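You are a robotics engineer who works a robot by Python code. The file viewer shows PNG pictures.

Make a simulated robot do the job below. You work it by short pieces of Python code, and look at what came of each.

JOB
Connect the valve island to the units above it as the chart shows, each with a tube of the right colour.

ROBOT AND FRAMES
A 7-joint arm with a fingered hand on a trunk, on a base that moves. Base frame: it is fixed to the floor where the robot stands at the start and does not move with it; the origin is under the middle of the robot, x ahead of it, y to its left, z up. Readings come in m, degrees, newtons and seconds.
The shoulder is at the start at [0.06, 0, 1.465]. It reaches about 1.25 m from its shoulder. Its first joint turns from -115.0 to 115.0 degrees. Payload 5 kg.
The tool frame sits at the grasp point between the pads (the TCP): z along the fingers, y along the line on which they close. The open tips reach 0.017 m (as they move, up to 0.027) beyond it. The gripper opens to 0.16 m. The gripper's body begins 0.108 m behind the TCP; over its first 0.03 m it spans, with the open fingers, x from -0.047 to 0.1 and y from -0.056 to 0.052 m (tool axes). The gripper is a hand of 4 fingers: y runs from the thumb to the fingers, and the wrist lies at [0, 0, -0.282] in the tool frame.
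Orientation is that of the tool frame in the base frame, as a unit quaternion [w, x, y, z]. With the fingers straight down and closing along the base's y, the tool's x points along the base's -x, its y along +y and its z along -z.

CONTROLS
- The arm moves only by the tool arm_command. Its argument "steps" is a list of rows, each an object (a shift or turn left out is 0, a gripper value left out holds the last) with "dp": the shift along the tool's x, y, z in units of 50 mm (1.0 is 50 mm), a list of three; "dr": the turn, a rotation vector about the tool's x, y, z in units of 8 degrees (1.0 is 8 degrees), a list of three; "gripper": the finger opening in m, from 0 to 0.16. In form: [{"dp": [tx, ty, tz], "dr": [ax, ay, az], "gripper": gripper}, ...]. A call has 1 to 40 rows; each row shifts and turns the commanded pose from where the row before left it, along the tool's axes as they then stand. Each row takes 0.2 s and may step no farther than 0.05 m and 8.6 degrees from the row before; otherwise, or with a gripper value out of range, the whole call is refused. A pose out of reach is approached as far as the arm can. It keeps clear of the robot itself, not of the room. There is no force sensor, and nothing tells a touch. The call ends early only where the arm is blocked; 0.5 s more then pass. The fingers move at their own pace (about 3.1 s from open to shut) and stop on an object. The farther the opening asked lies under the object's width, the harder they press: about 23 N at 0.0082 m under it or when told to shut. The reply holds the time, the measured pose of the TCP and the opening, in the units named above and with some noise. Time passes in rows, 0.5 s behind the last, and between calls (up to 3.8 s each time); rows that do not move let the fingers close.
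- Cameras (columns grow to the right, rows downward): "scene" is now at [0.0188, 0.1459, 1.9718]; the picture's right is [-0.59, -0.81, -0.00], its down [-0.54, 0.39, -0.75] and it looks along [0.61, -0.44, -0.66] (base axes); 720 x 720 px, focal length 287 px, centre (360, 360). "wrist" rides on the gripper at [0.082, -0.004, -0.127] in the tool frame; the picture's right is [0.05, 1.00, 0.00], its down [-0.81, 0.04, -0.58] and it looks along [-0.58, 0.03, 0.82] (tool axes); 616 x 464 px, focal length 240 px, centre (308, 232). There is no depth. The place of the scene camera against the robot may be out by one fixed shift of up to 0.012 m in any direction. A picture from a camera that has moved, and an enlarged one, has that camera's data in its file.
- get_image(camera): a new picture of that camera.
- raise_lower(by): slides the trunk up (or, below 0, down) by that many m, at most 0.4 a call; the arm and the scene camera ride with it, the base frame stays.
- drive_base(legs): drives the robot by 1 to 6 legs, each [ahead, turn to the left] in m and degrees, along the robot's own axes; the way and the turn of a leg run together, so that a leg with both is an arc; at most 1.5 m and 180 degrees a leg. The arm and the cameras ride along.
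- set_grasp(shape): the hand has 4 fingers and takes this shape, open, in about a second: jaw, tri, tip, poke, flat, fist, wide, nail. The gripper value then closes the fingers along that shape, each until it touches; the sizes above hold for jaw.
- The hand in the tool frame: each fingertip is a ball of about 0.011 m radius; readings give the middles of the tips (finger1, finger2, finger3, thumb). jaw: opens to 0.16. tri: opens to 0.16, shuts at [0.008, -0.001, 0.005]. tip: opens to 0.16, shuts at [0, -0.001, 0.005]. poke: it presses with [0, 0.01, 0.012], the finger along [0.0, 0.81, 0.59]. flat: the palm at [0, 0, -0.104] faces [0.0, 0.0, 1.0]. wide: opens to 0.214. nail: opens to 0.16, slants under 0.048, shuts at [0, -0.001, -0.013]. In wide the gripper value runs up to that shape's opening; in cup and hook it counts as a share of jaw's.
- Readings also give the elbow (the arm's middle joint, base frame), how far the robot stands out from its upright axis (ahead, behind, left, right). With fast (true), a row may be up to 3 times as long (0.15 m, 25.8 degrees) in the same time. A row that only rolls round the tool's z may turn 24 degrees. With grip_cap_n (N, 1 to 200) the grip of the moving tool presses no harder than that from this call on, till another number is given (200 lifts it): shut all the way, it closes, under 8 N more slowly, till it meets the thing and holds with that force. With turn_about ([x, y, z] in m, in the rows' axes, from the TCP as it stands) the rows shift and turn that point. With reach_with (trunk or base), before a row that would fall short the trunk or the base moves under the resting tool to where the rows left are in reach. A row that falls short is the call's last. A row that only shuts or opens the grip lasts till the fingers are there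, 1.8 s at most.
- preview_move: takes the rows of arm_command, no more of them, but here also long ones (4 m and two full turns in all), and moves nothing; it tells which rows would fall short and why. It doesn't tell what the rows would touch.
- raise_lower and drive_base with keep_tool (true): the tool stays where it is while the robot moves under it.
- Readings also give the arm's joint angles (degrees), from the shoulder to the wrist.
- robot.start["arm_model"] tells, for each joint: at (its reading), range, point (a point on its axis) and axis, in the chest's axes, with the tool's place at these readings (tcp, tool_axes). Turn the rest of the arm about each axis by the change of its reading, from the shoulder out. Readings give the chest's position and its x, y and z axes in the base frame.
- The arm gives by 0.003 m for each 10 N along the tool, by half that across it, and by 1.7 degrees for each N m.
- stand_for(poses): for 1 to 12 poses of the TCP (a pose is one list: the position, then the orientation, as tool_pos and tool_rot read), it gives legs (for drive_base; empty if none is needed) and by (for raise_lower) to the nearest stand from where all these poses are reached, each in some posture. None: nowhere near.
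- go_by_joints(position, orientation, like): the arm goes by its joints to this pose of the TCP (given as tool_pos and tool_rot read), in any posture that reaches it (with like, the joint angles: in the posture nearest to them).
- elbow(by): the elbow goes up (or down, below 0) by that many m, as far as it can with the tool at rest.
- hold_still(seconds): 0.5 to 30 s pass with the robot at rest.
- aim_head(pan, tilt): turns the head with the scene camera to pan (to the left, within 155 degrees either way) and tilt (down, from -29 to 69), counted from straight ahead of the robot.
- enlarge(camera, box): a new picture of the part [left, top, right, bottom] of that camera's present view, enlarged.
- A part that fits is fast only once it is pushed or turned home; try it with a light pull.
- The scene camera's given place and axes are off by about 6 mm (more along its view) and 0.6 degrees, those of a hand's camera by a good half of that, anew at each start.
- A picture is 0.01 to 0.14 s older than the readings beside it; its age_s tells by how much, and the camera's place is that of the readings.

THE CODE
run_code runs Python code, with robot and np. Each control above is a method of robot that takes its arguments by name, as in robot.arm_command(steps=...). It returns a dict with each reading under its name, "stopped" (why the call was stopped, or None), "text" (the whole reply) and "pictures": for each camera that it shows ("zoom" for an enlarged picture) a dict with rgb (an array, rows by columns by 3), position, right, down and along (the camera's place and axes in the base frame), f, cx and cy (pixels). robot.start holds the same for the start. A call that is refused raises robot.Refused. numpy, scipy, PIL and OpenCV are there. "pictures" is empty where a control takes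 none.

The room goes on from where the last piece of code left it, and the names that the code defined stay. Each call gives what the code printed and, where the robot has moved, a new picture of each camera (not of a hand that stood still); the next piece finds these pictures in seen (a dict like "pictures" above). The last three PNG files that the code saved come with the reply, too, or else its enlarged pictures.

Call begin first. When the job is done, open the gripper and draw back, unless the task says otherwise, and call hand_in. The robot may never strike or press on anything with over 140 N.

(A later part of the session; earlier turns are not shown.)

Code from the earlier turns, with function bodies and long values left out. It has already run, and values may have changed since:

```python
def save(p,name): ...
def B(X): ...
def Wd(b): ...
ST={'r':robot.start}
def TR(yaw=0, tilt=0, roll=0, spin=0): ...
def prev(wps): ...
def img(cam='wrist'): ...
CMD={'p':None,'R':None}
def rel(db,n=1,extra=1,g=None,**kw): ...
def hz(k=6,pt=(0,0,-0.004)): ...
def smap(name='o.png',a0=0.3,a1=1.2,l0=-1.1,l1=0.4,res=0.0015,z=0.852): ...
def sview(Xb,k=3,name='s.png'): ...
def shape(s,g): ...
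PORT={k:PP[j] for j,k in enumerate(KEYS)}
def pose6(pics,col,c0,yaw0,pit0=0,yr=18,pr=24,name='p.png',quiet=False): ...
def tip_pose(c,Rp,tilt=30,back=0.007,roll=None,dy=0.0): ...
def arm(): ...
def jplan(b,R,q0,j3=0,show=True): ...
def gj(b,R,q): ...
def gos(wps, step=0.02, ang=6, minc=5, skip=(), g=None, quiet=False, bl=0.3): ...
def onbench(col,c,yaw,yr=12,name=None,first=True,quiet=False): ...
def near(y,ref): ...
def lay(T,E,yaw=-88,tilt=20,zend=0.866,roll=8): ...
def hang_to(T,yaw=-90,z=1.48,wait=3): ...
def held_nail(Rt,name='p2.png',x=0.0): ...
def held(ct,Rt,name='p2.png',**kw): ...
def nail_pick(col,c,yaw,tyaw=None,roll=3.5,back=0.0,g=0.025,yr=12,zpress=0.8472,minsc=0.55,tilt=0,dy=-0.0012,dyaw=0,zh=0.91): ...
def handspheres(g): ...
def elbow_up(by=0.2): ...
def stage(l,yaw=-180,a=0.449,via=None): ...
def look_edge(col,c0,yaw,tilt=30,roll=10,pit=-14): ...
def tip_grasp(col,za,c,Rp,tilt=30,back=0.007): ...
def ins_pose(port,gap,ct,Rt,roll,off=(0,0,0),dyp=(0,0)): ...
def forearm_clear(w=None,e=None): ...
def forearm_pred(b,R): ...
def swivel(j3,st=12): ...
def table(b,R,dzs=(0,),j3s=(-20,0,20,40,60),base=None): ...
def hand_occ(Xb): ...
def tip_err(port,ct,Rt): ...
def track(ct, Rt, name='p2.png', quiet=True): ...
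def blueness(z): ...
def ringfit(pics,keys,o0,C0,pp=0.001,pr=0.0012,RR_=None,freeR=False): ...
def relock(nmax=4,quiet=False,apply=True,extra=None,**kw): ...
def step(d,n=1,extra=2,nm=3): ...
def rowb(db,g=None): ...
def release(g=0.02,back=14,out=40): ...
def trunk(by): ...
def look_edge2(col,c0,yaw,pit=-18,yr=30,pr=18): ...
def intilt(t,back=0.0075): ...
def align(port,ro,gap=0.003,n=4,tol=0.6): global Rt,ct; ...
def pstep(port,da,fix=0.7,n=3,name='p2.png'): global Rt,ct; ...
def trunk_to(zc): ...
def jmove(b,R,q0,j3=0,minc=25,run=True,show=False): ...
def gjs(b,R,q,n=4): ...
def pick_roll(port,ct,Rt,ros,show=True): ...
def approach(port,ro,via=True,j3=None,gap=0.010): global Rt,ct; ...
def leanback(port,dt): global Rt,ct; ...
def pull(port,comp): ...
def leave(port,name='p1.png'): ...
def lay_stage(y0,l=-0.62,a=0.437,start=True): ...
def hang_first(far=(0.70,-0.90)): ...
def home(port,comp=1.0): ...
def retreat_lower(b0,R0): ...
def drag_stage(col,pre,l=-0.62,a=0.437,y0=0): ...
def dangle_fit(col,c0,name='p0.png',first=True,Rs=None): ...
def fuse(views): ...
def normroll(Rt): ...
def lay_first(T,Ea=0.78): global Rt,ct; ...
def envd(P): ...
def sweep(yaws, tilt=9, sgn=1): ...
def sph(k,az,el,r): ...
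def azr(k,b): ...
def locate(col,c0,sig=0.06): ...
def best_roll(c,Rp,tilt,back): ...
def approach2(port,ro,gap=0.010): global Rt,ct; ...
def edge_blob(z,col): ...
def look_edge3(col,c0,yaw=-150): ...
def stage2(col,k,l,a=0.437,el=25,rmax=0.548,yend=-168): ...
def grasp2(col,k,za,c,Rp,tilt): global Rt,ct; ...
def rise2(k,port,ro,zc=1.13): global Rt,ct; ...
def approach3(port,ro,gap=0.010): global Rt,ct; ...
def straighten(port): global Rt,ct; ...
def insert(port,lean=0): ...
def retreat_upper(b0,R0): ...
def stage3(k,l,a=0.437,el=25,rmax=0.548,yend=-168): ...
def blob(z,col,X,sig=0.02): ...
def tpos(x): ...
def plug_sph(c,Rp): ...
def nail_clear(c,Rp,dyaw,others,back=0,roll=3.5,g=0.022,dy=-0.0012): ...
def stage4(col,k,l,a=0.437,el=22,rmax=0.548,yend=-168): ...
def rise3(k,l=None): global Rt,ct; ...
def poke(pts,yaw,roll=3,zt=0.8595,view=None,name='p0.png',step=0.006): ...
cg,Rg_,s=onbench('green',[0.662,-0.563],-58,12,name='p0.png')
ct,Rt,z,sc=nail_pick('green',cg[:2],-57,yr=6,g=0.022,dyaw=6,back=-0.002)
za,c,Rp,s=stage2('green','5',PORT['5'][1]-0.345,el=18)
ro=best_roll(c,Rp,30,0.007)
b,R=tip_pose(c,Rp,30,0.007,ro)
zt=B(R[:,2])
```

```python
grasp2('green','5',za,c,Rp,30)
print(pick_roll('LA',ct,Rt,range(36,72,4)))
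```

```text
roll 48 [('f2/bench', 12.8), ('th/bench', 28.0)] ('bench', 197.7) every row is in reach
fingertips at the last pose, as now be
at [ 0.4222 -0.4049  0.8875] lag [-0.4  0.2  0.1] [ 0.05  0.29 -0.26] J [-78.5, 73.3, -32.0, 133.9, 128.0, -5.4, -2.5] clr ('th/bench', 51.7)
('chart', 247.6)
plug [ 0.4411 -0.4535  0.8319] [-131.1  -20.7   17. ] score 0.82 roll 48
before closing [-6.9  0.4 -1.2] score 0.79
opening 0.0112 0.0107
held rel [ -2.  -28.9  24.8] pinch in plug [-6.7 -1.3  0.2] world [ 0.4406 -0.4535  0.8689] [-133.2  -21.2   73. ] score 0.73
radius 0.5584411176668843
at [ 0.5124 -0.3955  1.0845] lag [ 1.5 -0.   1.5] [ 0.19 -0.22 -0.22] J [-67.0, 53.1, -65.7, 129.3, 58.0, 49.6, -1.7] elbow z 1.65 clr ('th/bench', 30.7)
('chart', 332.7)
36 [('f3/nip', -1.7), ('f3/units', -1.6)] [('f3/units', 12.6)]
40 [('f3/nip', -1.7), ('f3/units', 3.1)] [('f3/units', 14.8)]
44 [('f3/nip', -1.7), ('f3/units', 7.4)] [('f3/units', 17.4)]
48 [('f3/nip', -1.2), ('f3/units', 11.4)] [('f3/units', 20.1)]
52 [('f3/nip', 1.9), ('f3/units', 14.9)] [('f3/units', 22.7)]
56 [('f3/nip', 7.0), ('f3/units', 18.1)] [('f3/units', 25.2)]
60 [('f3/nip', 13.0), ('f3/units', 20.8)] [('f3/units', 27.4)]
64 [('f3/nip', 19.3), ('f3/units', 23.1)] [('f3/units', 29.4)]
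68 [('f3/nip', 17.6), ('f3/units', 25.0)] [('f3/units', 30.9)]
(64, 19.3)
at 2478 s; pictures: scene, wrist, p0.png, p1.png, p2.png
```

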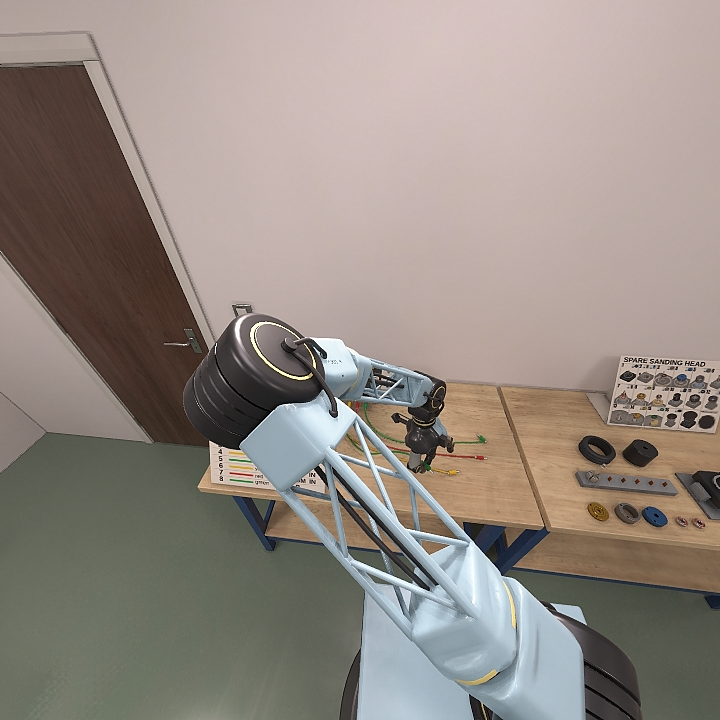

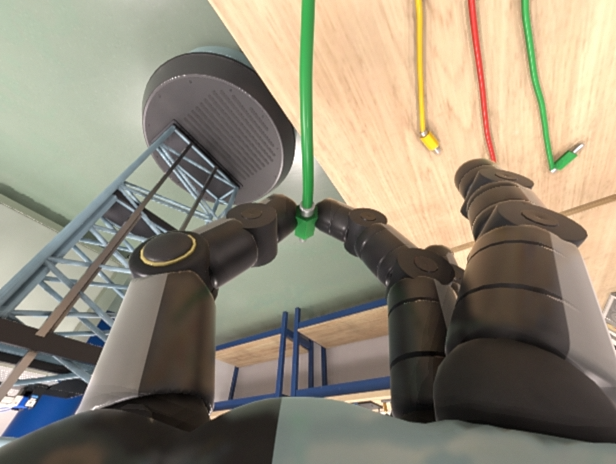

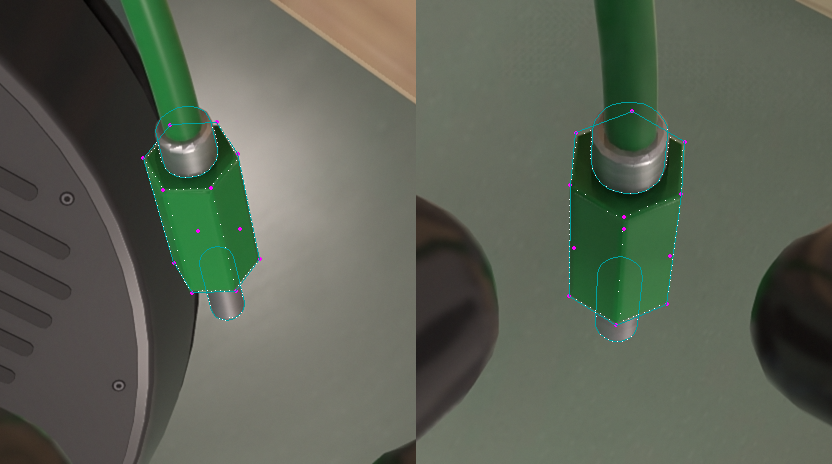

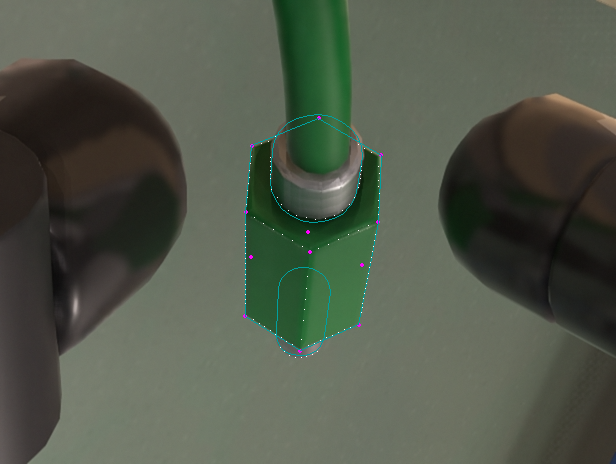

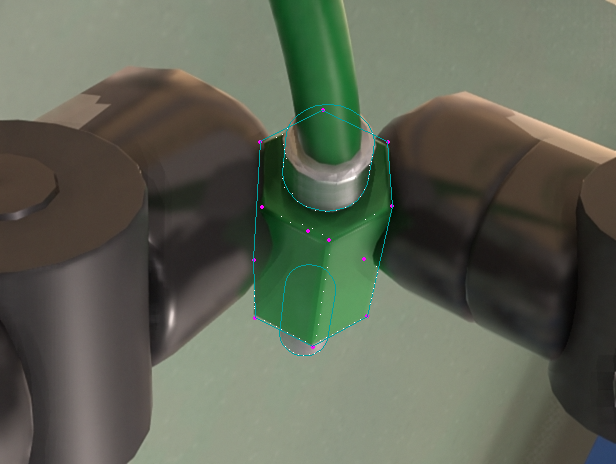

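```python
swivel(-36)
rise3('5',-0.11)
```

```text
J [-44.8, 34.5, -35.5, 129.1, 24.9, 32.3, 28.0] elbow [ 0.3072 -0.2811  1.7505]
(array([-0.4,  0.1,  0.4]), array([ 0.1 ,  0.08, -0.29])) ('chart', 342.4)
at [ 0.785 -0.19   1.25 ] lag [0.5 2.4 0.5] [ 0.09 -0.42  0.26] J [-42.7, 31.7, -19.1, 101.5, -20.3, 25.6, -34.2] elbow z 1.76 clr ('f1/chart', 167.7)
held rel [ -2.  -26.   24.1] pinch in plug [-6.8 -1.1  0.5] world [ 0.794  -0.1909  1.2458] [-11.8   4.   25.1] score 0.73
trunk None chest z 1.129 lag [1.1 1.6 1.1]
J [-39.9, 20.3, -15.6, 86.8, -15.9, 50.4, -45.2] elbow [ 0.233  -0.3578  1.5846]
J [-30.6, 19.8, -3.3, 86.8, -22.0, 51.5, -41.0] elbow [ 0.2468 -0.3812  1.5822]
(array([ 1.5, -0.3,  0.6]), array([-0.15,  0.25,  0.02])) ('chart', 339.8)
at 2495 s; pictures: scene, wrist, p2.png, s0.png
```

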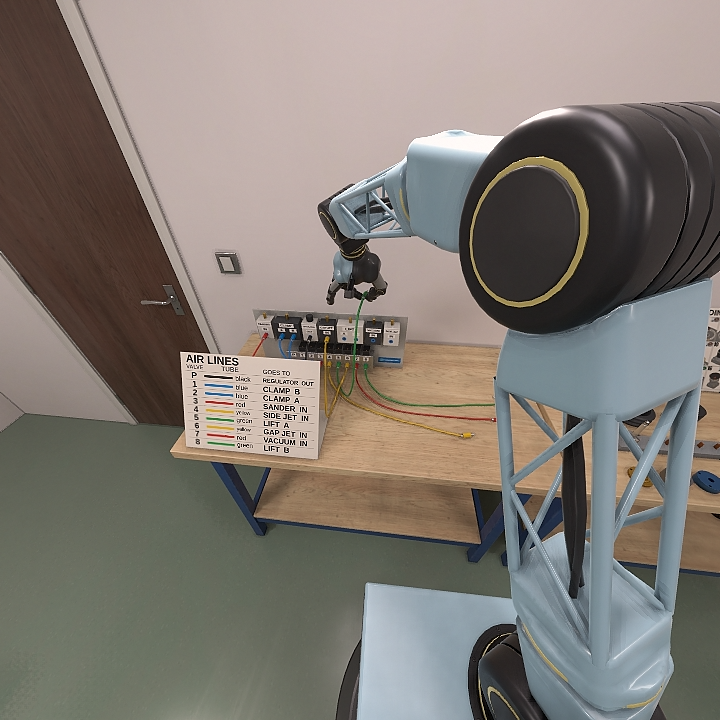

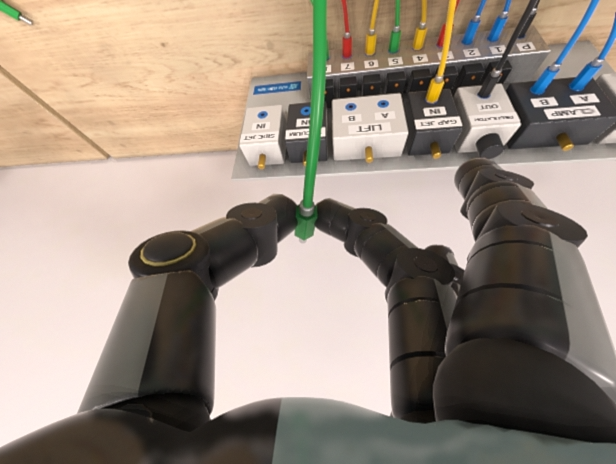

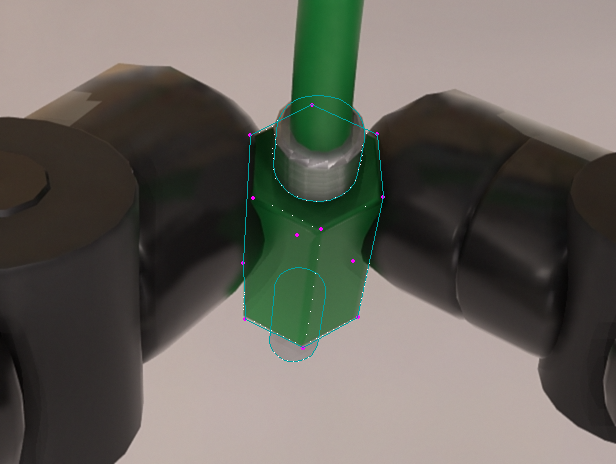

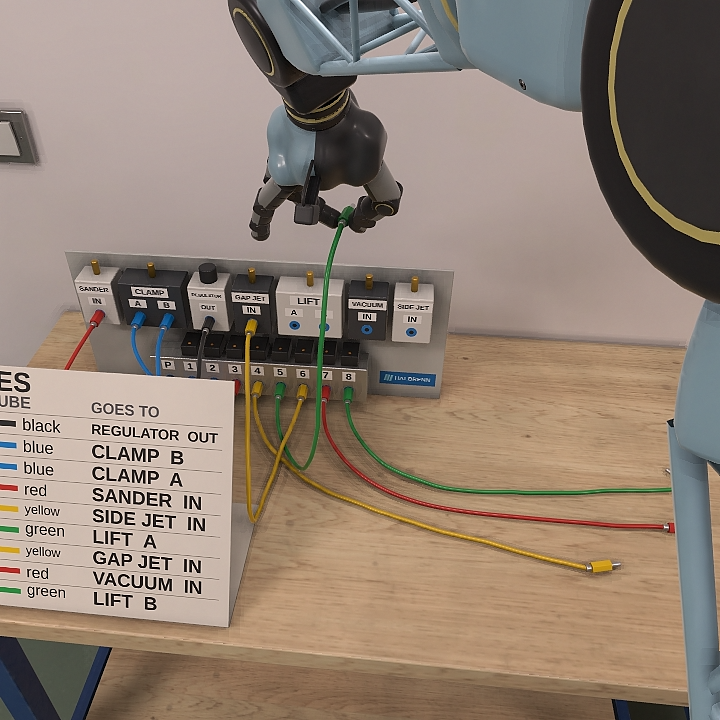

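```python
RO=61;port='LA'
b,R=ins_pose(port,0.01,ct,Rt,RO)
gos([(np.array([0.80,b[1]-0.06,1.21]),R)],step=0.012,ang=4,minc=15);print(forearm_clear())
approach3(port,RO);ok=align(port,RO,n=4,tol=0.8);print(ok)
z=sview([0.82,-0.1,1.03],5,'s0.png')
```

```text
at [ 0.8    -0.1683  1.21  ] lag [0.8 1.4 0.5] [-0.05  0.21  0.03] J [29.3, 29.1, 48.7, 105.6, 71.9, 26.8, -128.0] elbow z 1.55 clr ('th/nip', 129.3)
('nip', 318.8)
(('units', 199.2), array([  24.,   46.,   51.,  102.,   79.,   17., -145.]))
at [ 0.835  -0.1185  1.09  ] lag [ 0.6  1.6 -1.2] [0.17 0.07 0.09] J [24.6, 45.9, 51.5, 102.3, 78.5, 16.4, -144.5] elbow z 1.46 clr ('th/units', 43.9)
rings {'LA': 26, 'GAP': 2, 'REG': 8, '6': 30, '7': 30, '5': 29, '4': 15, '8': 33} hand off by [-1.3 -0.7 -0.4] [ 0.07 -0.03  0.11] dR 0.02
held rel [ -1.1 -24.4  26.1] pinch in plug [-6.8 -0.7  0.9] world [ 0.8424 -0.114   1.0866] [-0.1  0.2 87.2] score 0.75
('units', 199.0) (('units', 145.3), array([  24.,   56.,   53.,  100.,   84.,   12., -158.]))
at [ 0.8479 -0.1086  1.0164] lag [1.5 0.  0.9] [ 0.13 -0.2  -0.22] J [24.1, 55.3, 53.0, 100.4, 86.1, 12.7, -159.2] clr ('f3/units', 25.4)
align LA dev [ 0.6 -1.  -0.1] tip [-9.29 -1.18  0.08] [-0.3  0.3] rel [ -1.2 -24.4  24.3] sc 0.80 ('units', 145.8)
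align LA dev [0.  0.4 1. ] tip [-2.94  0.44  0.93] [-0.2  0.1] rel [ -1.2 -24.5  24.2] sc 0.80 ('units', 140.4)
align LA dev [0.3 0.3 0.7] tip [-2.67  0.27  0.72] [-0.2  0.1] rel [ -1.3 -24.5  24.3] sc 0.80 ('units', 140.3)
True
at 2507 s; pictures: scene, wrist, p2.png, s0.png
```

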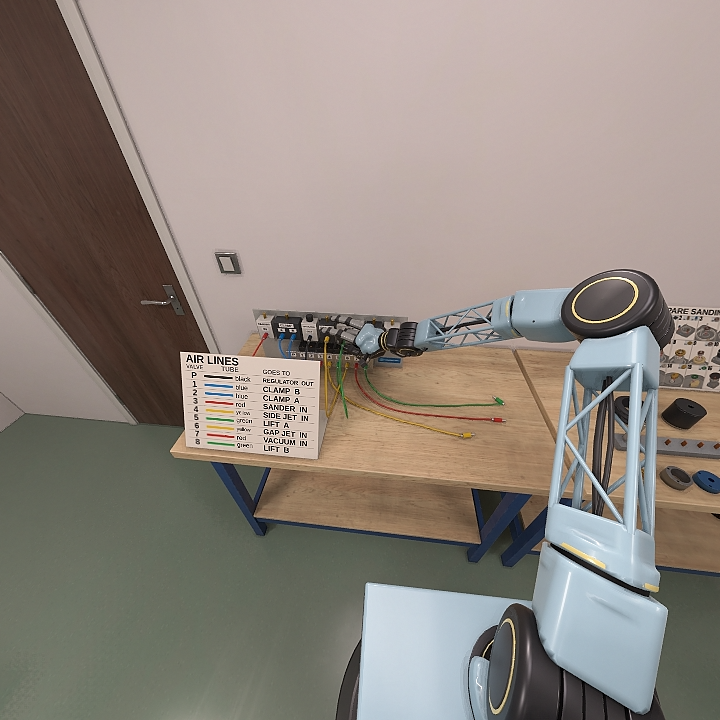

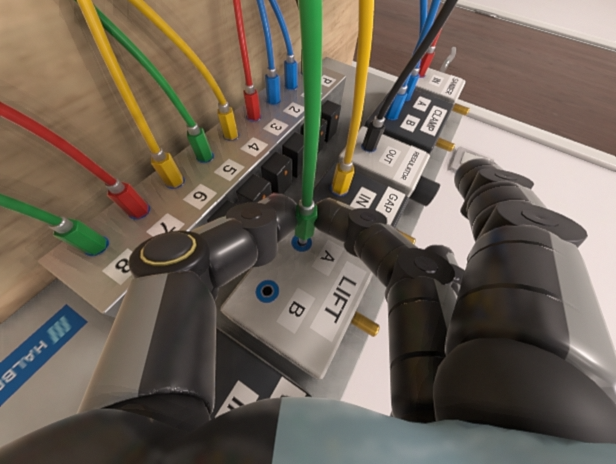

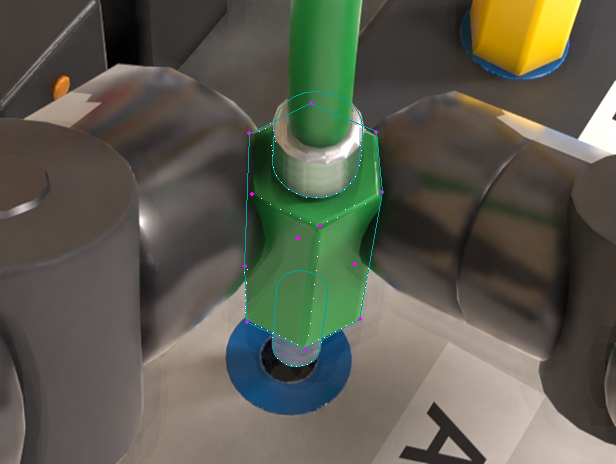

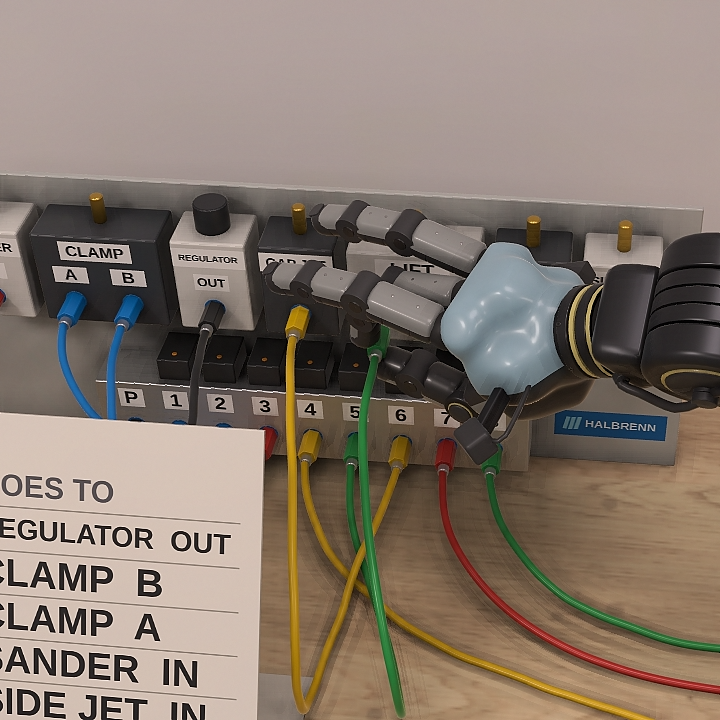

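```python
insert('LA');print(ST['r']['joint angles'])
```

```text
push 6.9 dev [-0.1  0.  -0.4] tip [ 4.05  0.69 -0.26] [ 0.8 -0. ] rel [ -0.8 -25.4  25.3] pinch [-6.8 -0.8  0.8] sc 0.79 op 0.0107
push 5.5 dev [-0.6  0.3 -0.1] tip [ 9.09  0.62 -0.35] [0.4 0. ] rel [ -1.2 -25.   24. ] pinch [-6.9 -0.7  0.9] sc 0.73 op 0.0108
push 3.0 dev [-1.8  0.4  0. ] tip [10.21  0.73 -0.41] [ 0.1 -0.2] rel [ -1.4 -24.7  24.1] pinch [-6.9 -0.7  1. ] sc 0.73 op 0.0108
push 3.0 dev [-1.8  0.4 -0.3] tip [11.01  0.45 -0.51] [-0.9 -0.2] rel [ -1.8 -23.9  24.3] pinch [-6.5 -0.8  0.8] sc 0.70 op 0.0106
push 3.0 dev [-0.1  0.1  0.3] tip [13.94  0.62 -0.35] [-0.8 -0.3] rel [ -1.9 -24.   24.2] pinch [-6.5 -0.7  0.8] sc 0.71 op 0.0106
push 2.0 dev [ 0.3  0.1 -0.2] tip [15.86  0.63 -0.42] [-0.8 -0.2] rel [ -1.9 -23.9  24.2] pinch [-6.1 -0.8  0.7] sc 0.69 op 0.0106
push 2.0 dev [-1.7  0.  -0.2] tip [15.72  0.48 -0.48] [-0.9 -0.2] rel [ -2.  -23.7  23.8] pinch [-5.7 -0.8  0.6] sc 0.68 op 0.0106
home True click True compression 5.7 [-0.0306, 0.0943, 0.0049] [('th/units', 4.1), ('f2/units', 5.0)]
push -5.7 dev [ 4.9 -0.1 -0.1] tip [14.81  0.14 -0.24] [-0.7 -0.1] rel [ -1.7 -24.1  24.2] pinch [-5.6 -1.   0.2] sc 0.68 op 0.0106
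push -3.0 dev [ 2.6 -0.7  0.1] tip [14.82 -1.5   0.42] [-1.6  0. ] rel [ -2.1 -23.3  26.9] pinch [-6.  -1.5 -0.1] sc 0.55 op 0.0107
pull: hand moved 1.2 of 8.7
LATCHED LA
[21.0, 54.9, 49.1, 96.3, 79.8, 15.3, -151.2]
at 2517 s; pictures: scene, wrist, p1.png, p2.png
```

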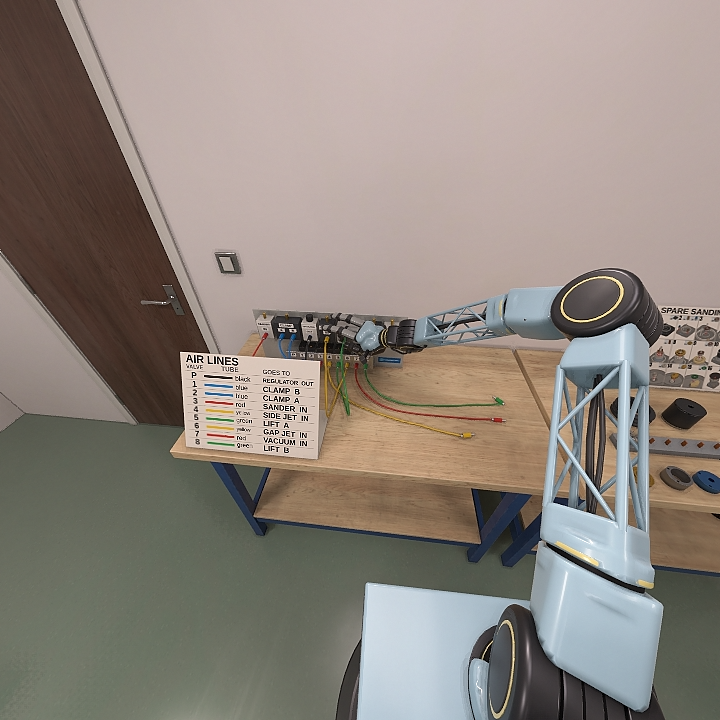

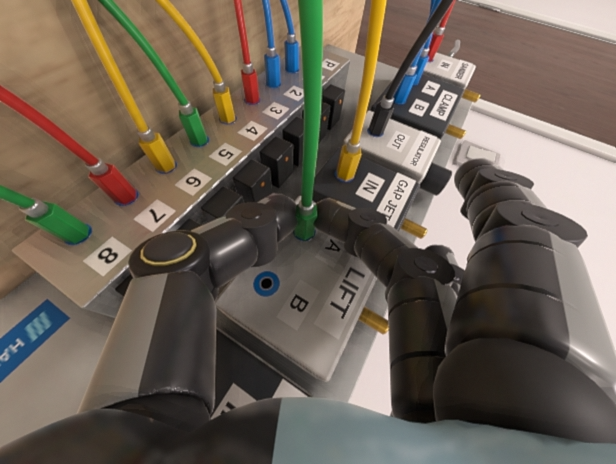

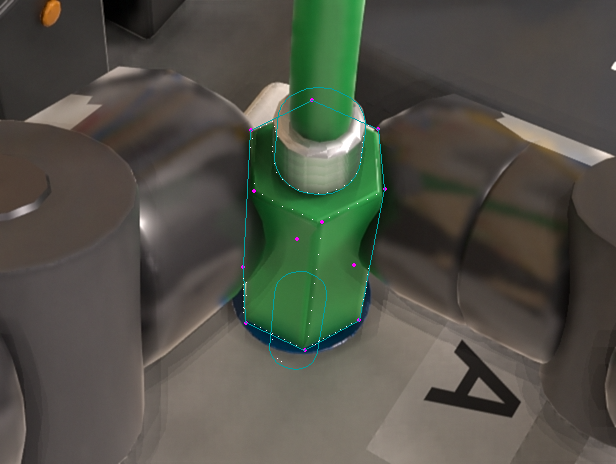

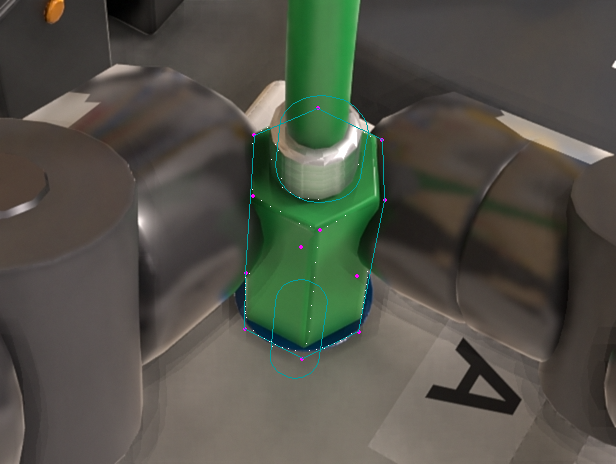

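```python
b0,R0=leave('LA')
retreat_upper(b0,R0)
save(img('wrist'),'p0.png')
smap('o.png',0.42,1.1,-1.1,0.1,0.0013)
```

```text
[[0.03, 0.122, -0.0135], [0.0002, 0.0202, 0.0074], [-0.0297, 0.1254, -0.0152], [0.0004, -0.0231, 0.0045]] (array([-2.2,  2. ,  1.5]), array([0.01, 0.01, 0.12]))
rings {'LB': 49, 'LA': 36, 'GAP': 6, 'VAC': 14, 'REG': 23} hand off by [-2.8  0.   0.7] [ 0.02 -0.03 -0.02] dR -0.01
at [ 0.74   -0.3882  1.18  ] lag [ 3.7 -0.2  2.8] [-0.24  0.08  0.33] J [4.0, 23.4, 15.6, 86.2, -6.7, 71.4, -76.8] elbow z 1.57 clr ('th/units', 38.2)
trunk None chest z 1.358 lag [ 2.7 -1.3  0.3]
J [2.0, 35.1, 12.8, 98.6, -10.2, 47.8, -73.9] elbow [ 0.3893 -0.4835  1.7423]
at 2529 s; pictures: scene, wrist, p1.png, p0.png, o.png
```

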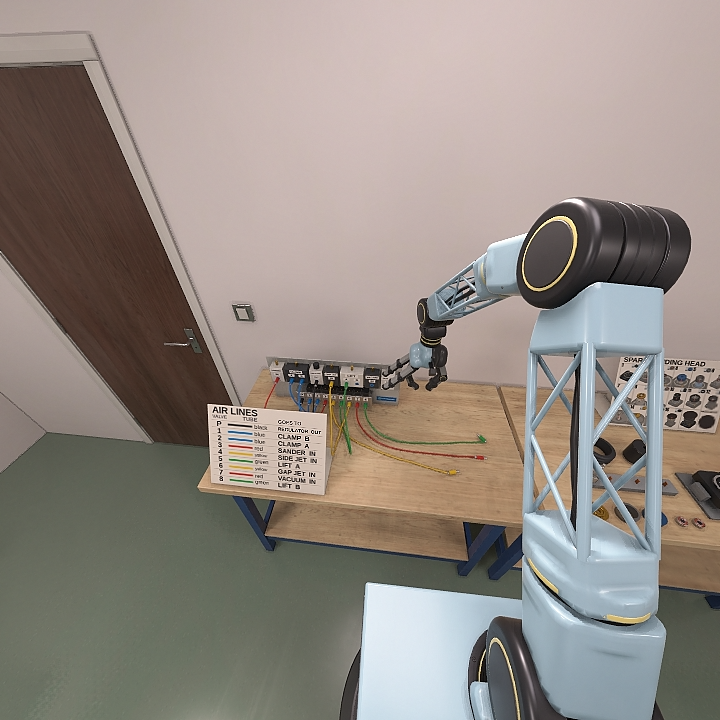

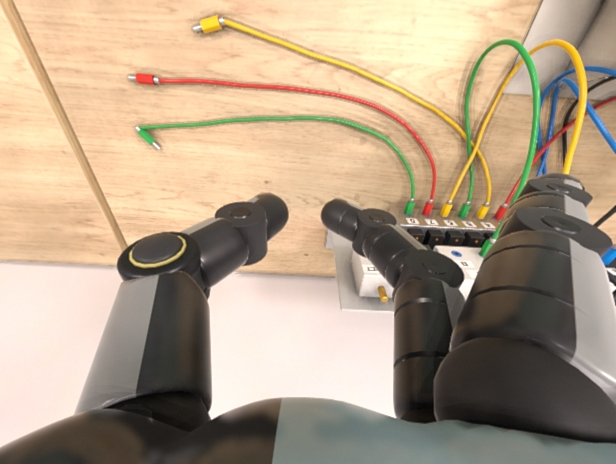

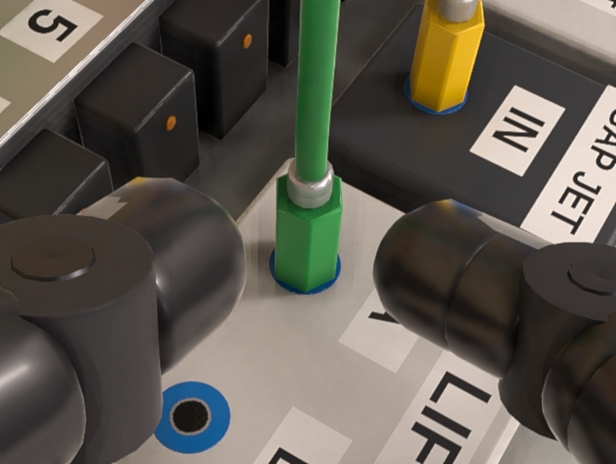

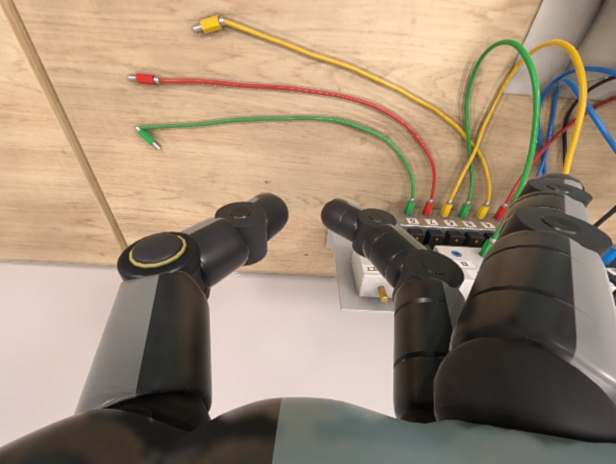

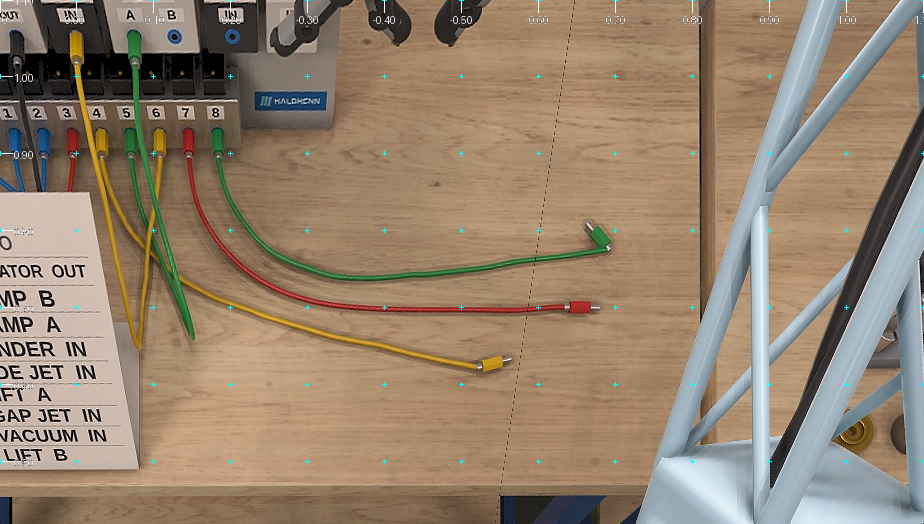

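```python
gos([(np.array([0.78,-0.58,1.06]),TR(5,0,3.5)),(np.array([0.792,-0.678,0.93]),TR(12,0,3.5))])
shape('nail',0.026)
c8,R8_,s=onbench('green',[0.792,-0.678],40,18,name='p0.png')
save(hz(2.5),'p1.png')
```

```text
at [ 0.792 -0.678  0.93 ] lag [ 1.2 -0.1  1.1] [-0.14  0.32  0.3 ] J [26.4, 62.0, 14.8, 83.8, -16.7, 38.2, -107.1] elbow z 1.55 clr ('th/bench', 64.7)
plug [ 0.7892 -0.6764  0.855 ] 39.9 score 0.84
at 2538 s; pictures: scene, wrist, p0.png, p1.png
```

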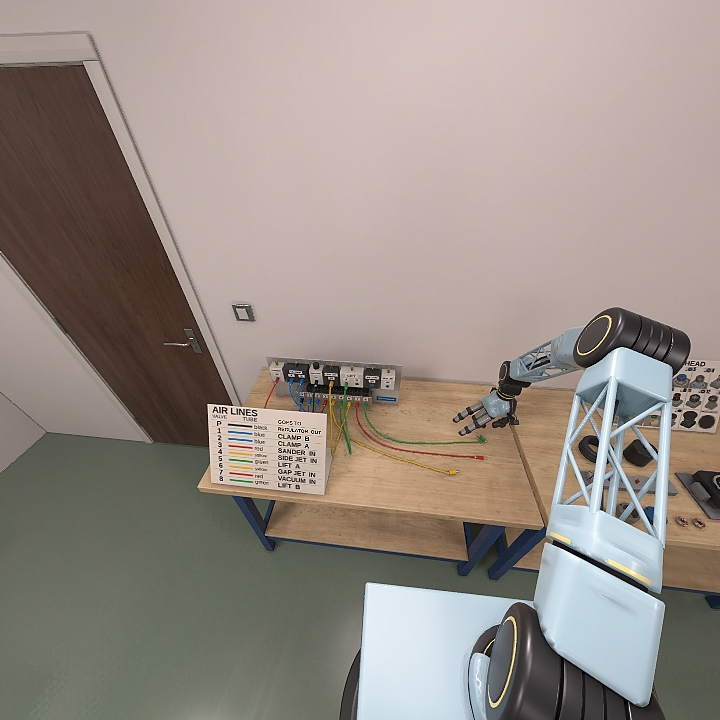

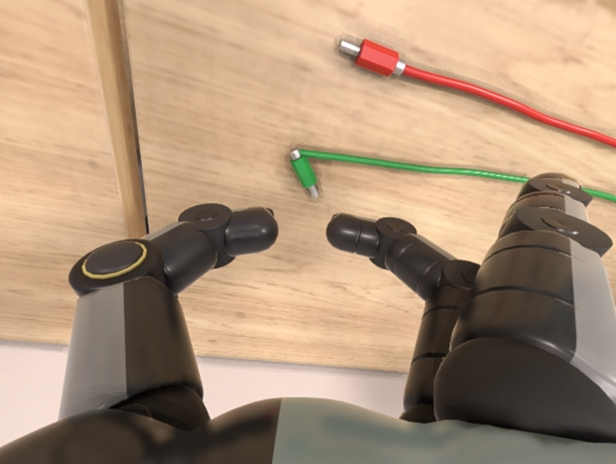

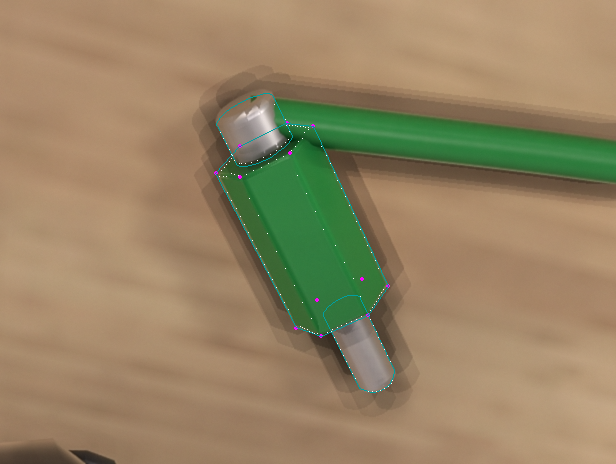

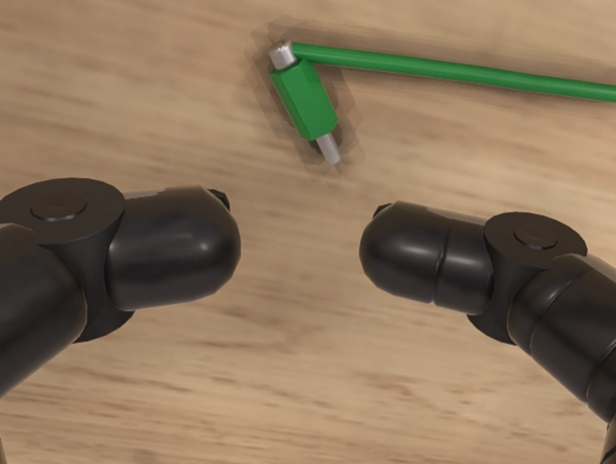

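```python
ct,Rt,z,sc=nail_pick('green',c8[:2],40,yr=6,g=0.026,dyaw=-28,back=-0.001)
```

```text
plug [ 0.7903 -0.6761  0.855 ] 39.8 score 0.84
plug [ 0.7896 -0.6755  0.855 ] 40.2 score 0.78
down lag [ 1.8 -1.   2.1] opening 0.0107 0.0032
held rel [-0.   1.3 -3.7] pinch in plug [ 1.4  2.2 -6.5] world [ 0.7891 -0.6764  0.8804] [12.1  1.3 -0.2] score 0.70
at 2546 s; pictures: scene, wrist, p0.png, p1.png, p2.png
```

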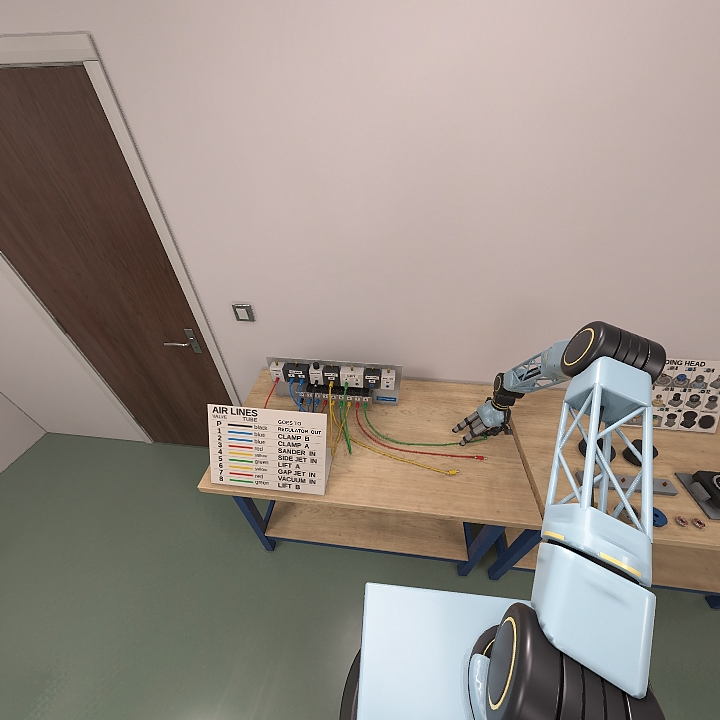

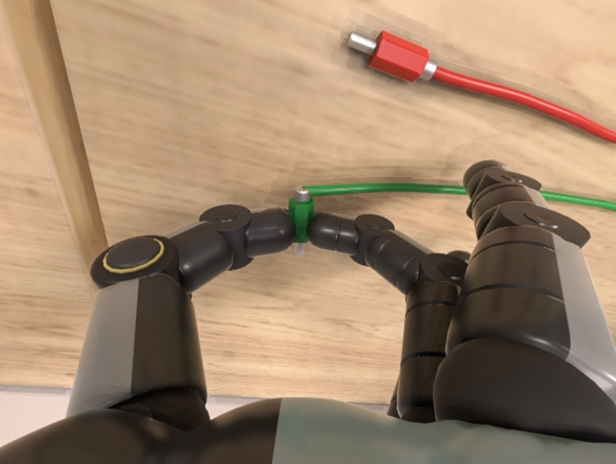

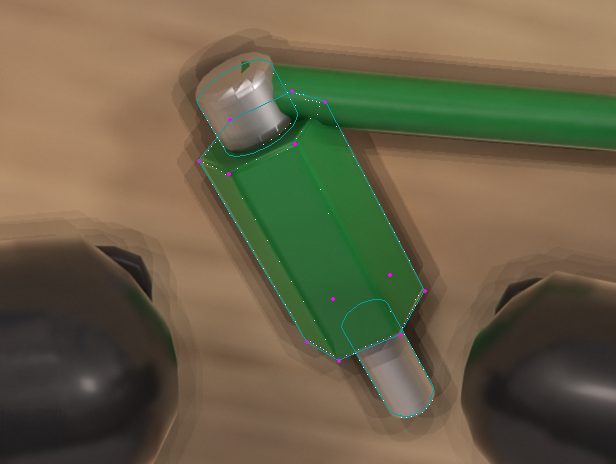

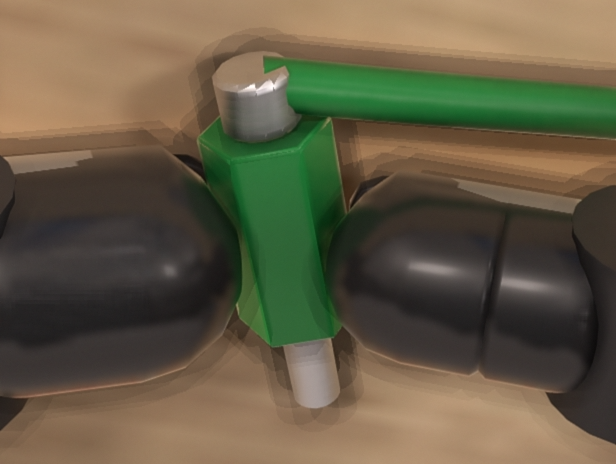

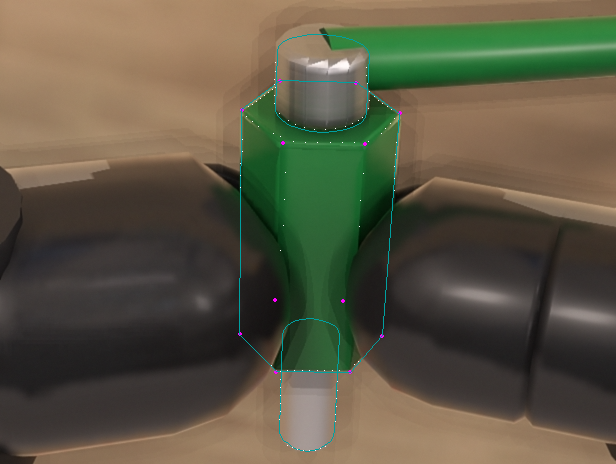

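```python
rel([0,0,0.008],n=1)
sweep([-62,-83,-104])
l=PORT['8'][1]-0.345
print(prev([(Wd(sph('8',70,20,0.52)),TR(-115,22,0)),(Wd(sph('8',55,20,0.52)),TR(-135,22,0)),(Wd(sph('8',39,17,0.54)),TR(-156,15,0)),(Wd([0.439,l,0.895]),TR(-168,0,11)),(Wd([0.437,l,0.858]),TR(-168,0,12))])[:300])
```

```text
every row is in reach
fingertips at the last pose, as now bent (base frame): [[0.297, -0.726, 0.874], [0.273, -0.639, 0.871], [0.237, -0.729, 0.878], [0.275, -0.611, 0.868]]
at 2556 s; pictures: scene, wrist, p1.png
```

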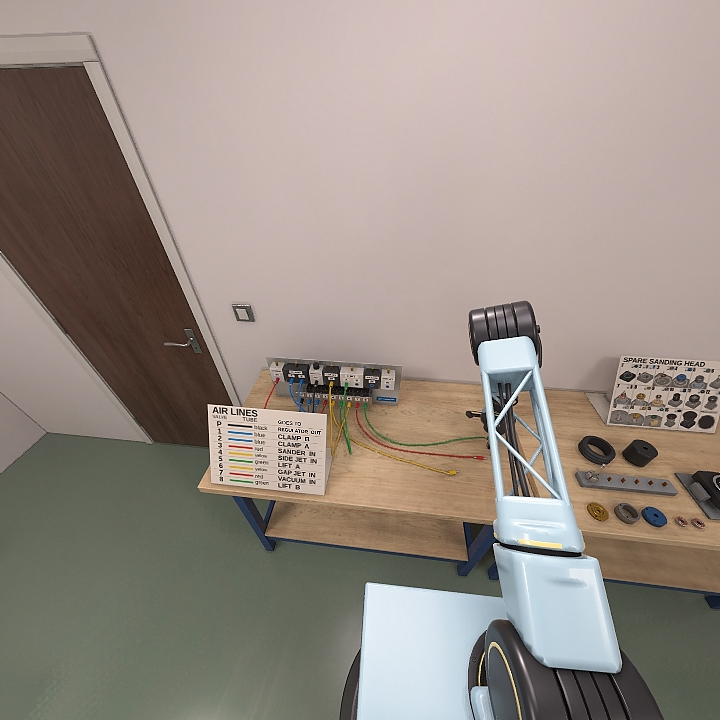

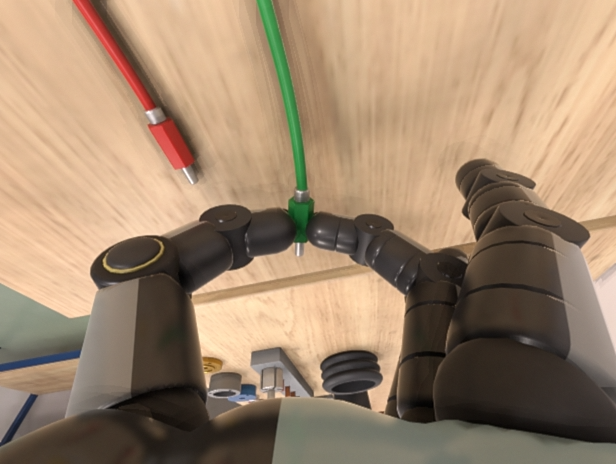

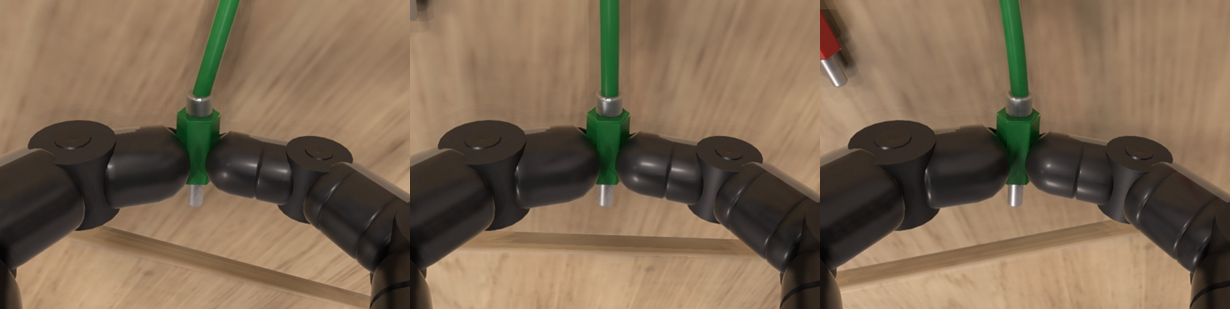

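```python
az,r=azr('8',B(CMD['p']));print(az,r)
gos([(sph('8',az,6,0.535),TR(-100,12,3)),(sph('8',az,13,0.545),TR(-100,15,3))],step=0.012,ang=4)
za,c,Rp,s=stage2('green','8',PORT['8'][1]-0.345,el=26)
print(ST['r']['joint angles'])
```

```text
79.5512643825292 0.5194789895957124
at [ 0.7652 -0.7072  1.016 ] lag [3.9 0.3 0.9] [-0.01  0.32 -0.26] J [-9.7, 56.3, -32.7, 94.0, 21.2, 34.0, -15.4] elbow z 1.61 clr ('f1/bench', 37.9)
az 79.67340706203777 39.10420199068022 r 0.5447731927255295 0.5481280832624708
at [ 0.437 -0.53   0.858] lag [ 0.  -2.3  1.4] [0.28 0.03 0.27] J [13.3, 59.1, 13.3, 138.6, 49.4, -30.2, 26.1] elbow z 1.58 clr ('f1/bench', 15.1)
rough [ 0.4429 -0.5609  0.846 ]
triangulated [ 0.441  -0.5623  0.8405]
  view [ 0.4422 -0.5604  0.8378] [-128.7  -20.7   22.1] score 0.81
pose [ 0.4422 -0.5604  0.8378] [-128.7  -20.7   22.1]
[-3.3, 46.0, -3.1, 140.0, 69.6, -11.3, -9.4]
at 2583 s; pictures: scene, wrist, p1.png, p0.png
```

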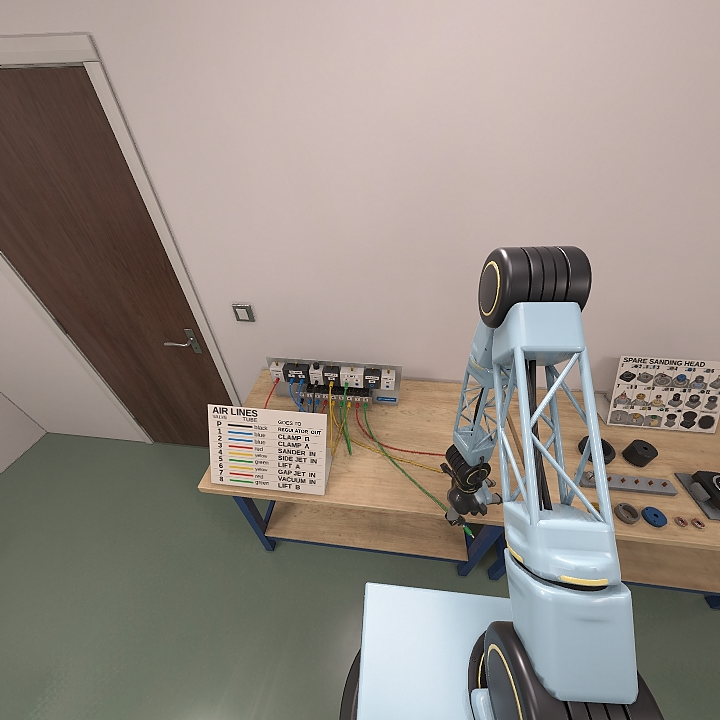

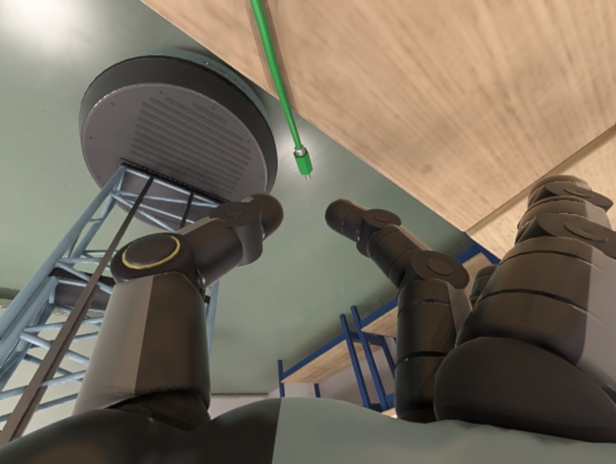

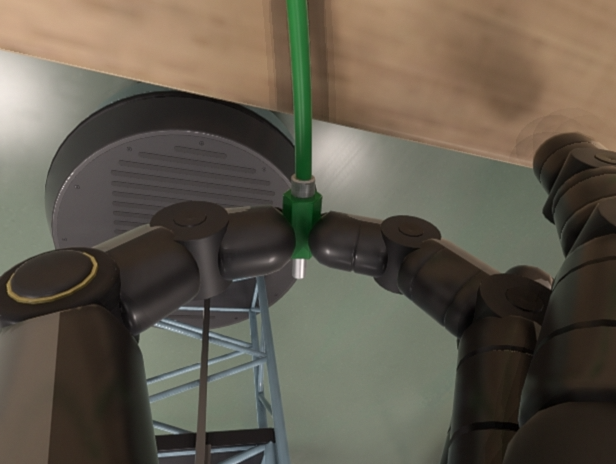

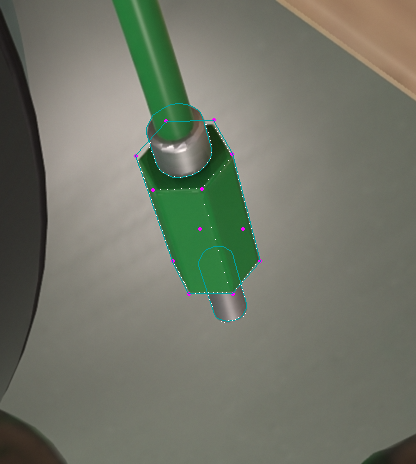

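```python
ro=best_roll(c,Rp,30,0.007);b,R=tip_pose(c,Rp,30,0.007,ro);zt=B(R[:,2])
t=prev([(Wd(b-0.07*zt),R),(Wd(b),R)]);print(ro,forearm_pred(b-0.065*zt,R),forearm_pred(b,R),t[:200])
assert t.startswith('every row')
grasp2('green','8',za,c,Rp,30)
print(pick_roll('LB',ct,Rt,range(36,72,4)))
```

```text
51 (('bench', 241.7), array([-27.,  68.,   3., 141.,  68., -55.,  37.])) (('bench', 190.9), array([-20.,  74.,   1., 136.,  60., -58.,  37.])) every row is in reach
fingertips at the last pose, as now bent (base frame): [[0.319, -0.72, 0.947], [0.279, -0.672, 0.858], [0.26, -0.733, 0.946], [0.272, -0.638, 0.824]]
roll 51 [('f2/bench', 13.1), ('th/bench', 26.3)] ('bench', 190.9) every row is in reach
fingertips at the last pose, as now be
at [ 0.4214 -0.5114  0.8893] lag [-0.2 -1.8  1.5] [0.24 0.05 0.08] J [-17.1, 68.8, 10.6, 140.9, 66.9, -63.9, 32.2] clr ('th/bench', 52.5)
('bench', 241.0)
plug [ 0.4417 -0.5632  0.8355] [-128.8  -19.8   19.2] score 0.82 roll 51
before closing [-6.7  0.1 -0.1] score 0.81
opening 0.0087 0.0083
held rel [ -1.8 -28.   24.5] pinch in plug [-7.7 -0.6  0.3] world [ 0.4413 -0.564   0.8707] [-131.5  -19.8   75.4] score 0.74
radius 0.5584434401993453
at [ 0.5133 -0.505   1.0845] lag [-0.9  0.9  1.4] [-0.    0.04  0.2 ] J [-42.3, 38.5, -47.5, 131.6, 37.8, 32.3, 0.5] elbow z 1.73 clr ('th/bench', 31.7)
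('chart', 416.3)
36 [('f3/units', -0.7), ('f3/nip', 18.0)] [('f3/units', 13.4)]
40 [('f3/units', 4.0), ('f3/nip', 15.3)] [('f3/units', 15.7)]
44 [('f3/units', 8.4), ('f3/nip', 12.9)] [('f3/units', 18.4)]
48 [('f3/nip', 11.2), ('f3/units', 12.4)] [('f3/units', 21.2)]
52 [('f3/nip', 8.5), ('f3/units', 16.0)] [('f3/units', 23.9)]
56 [('f3/nip', 7.3), ('f3/units', 19.2)] [('f3/units', 26.4)]
60 [('f3/nip', 4.4), ('f3/units', 22.0)] [('f3/nip', 27.2)]
64 [('f3/nip', 4.0), ('f3/units', 24.4)] [('f3/nip', 27.1)]
68 [('f3/nip', 5.4), ('f3/units', 26.2)] [('f3/nip', 27.6)]
(48, 11.2)
at 2595 s; pictures: scene, wrist, p0.png, p1.png, p2.png
```

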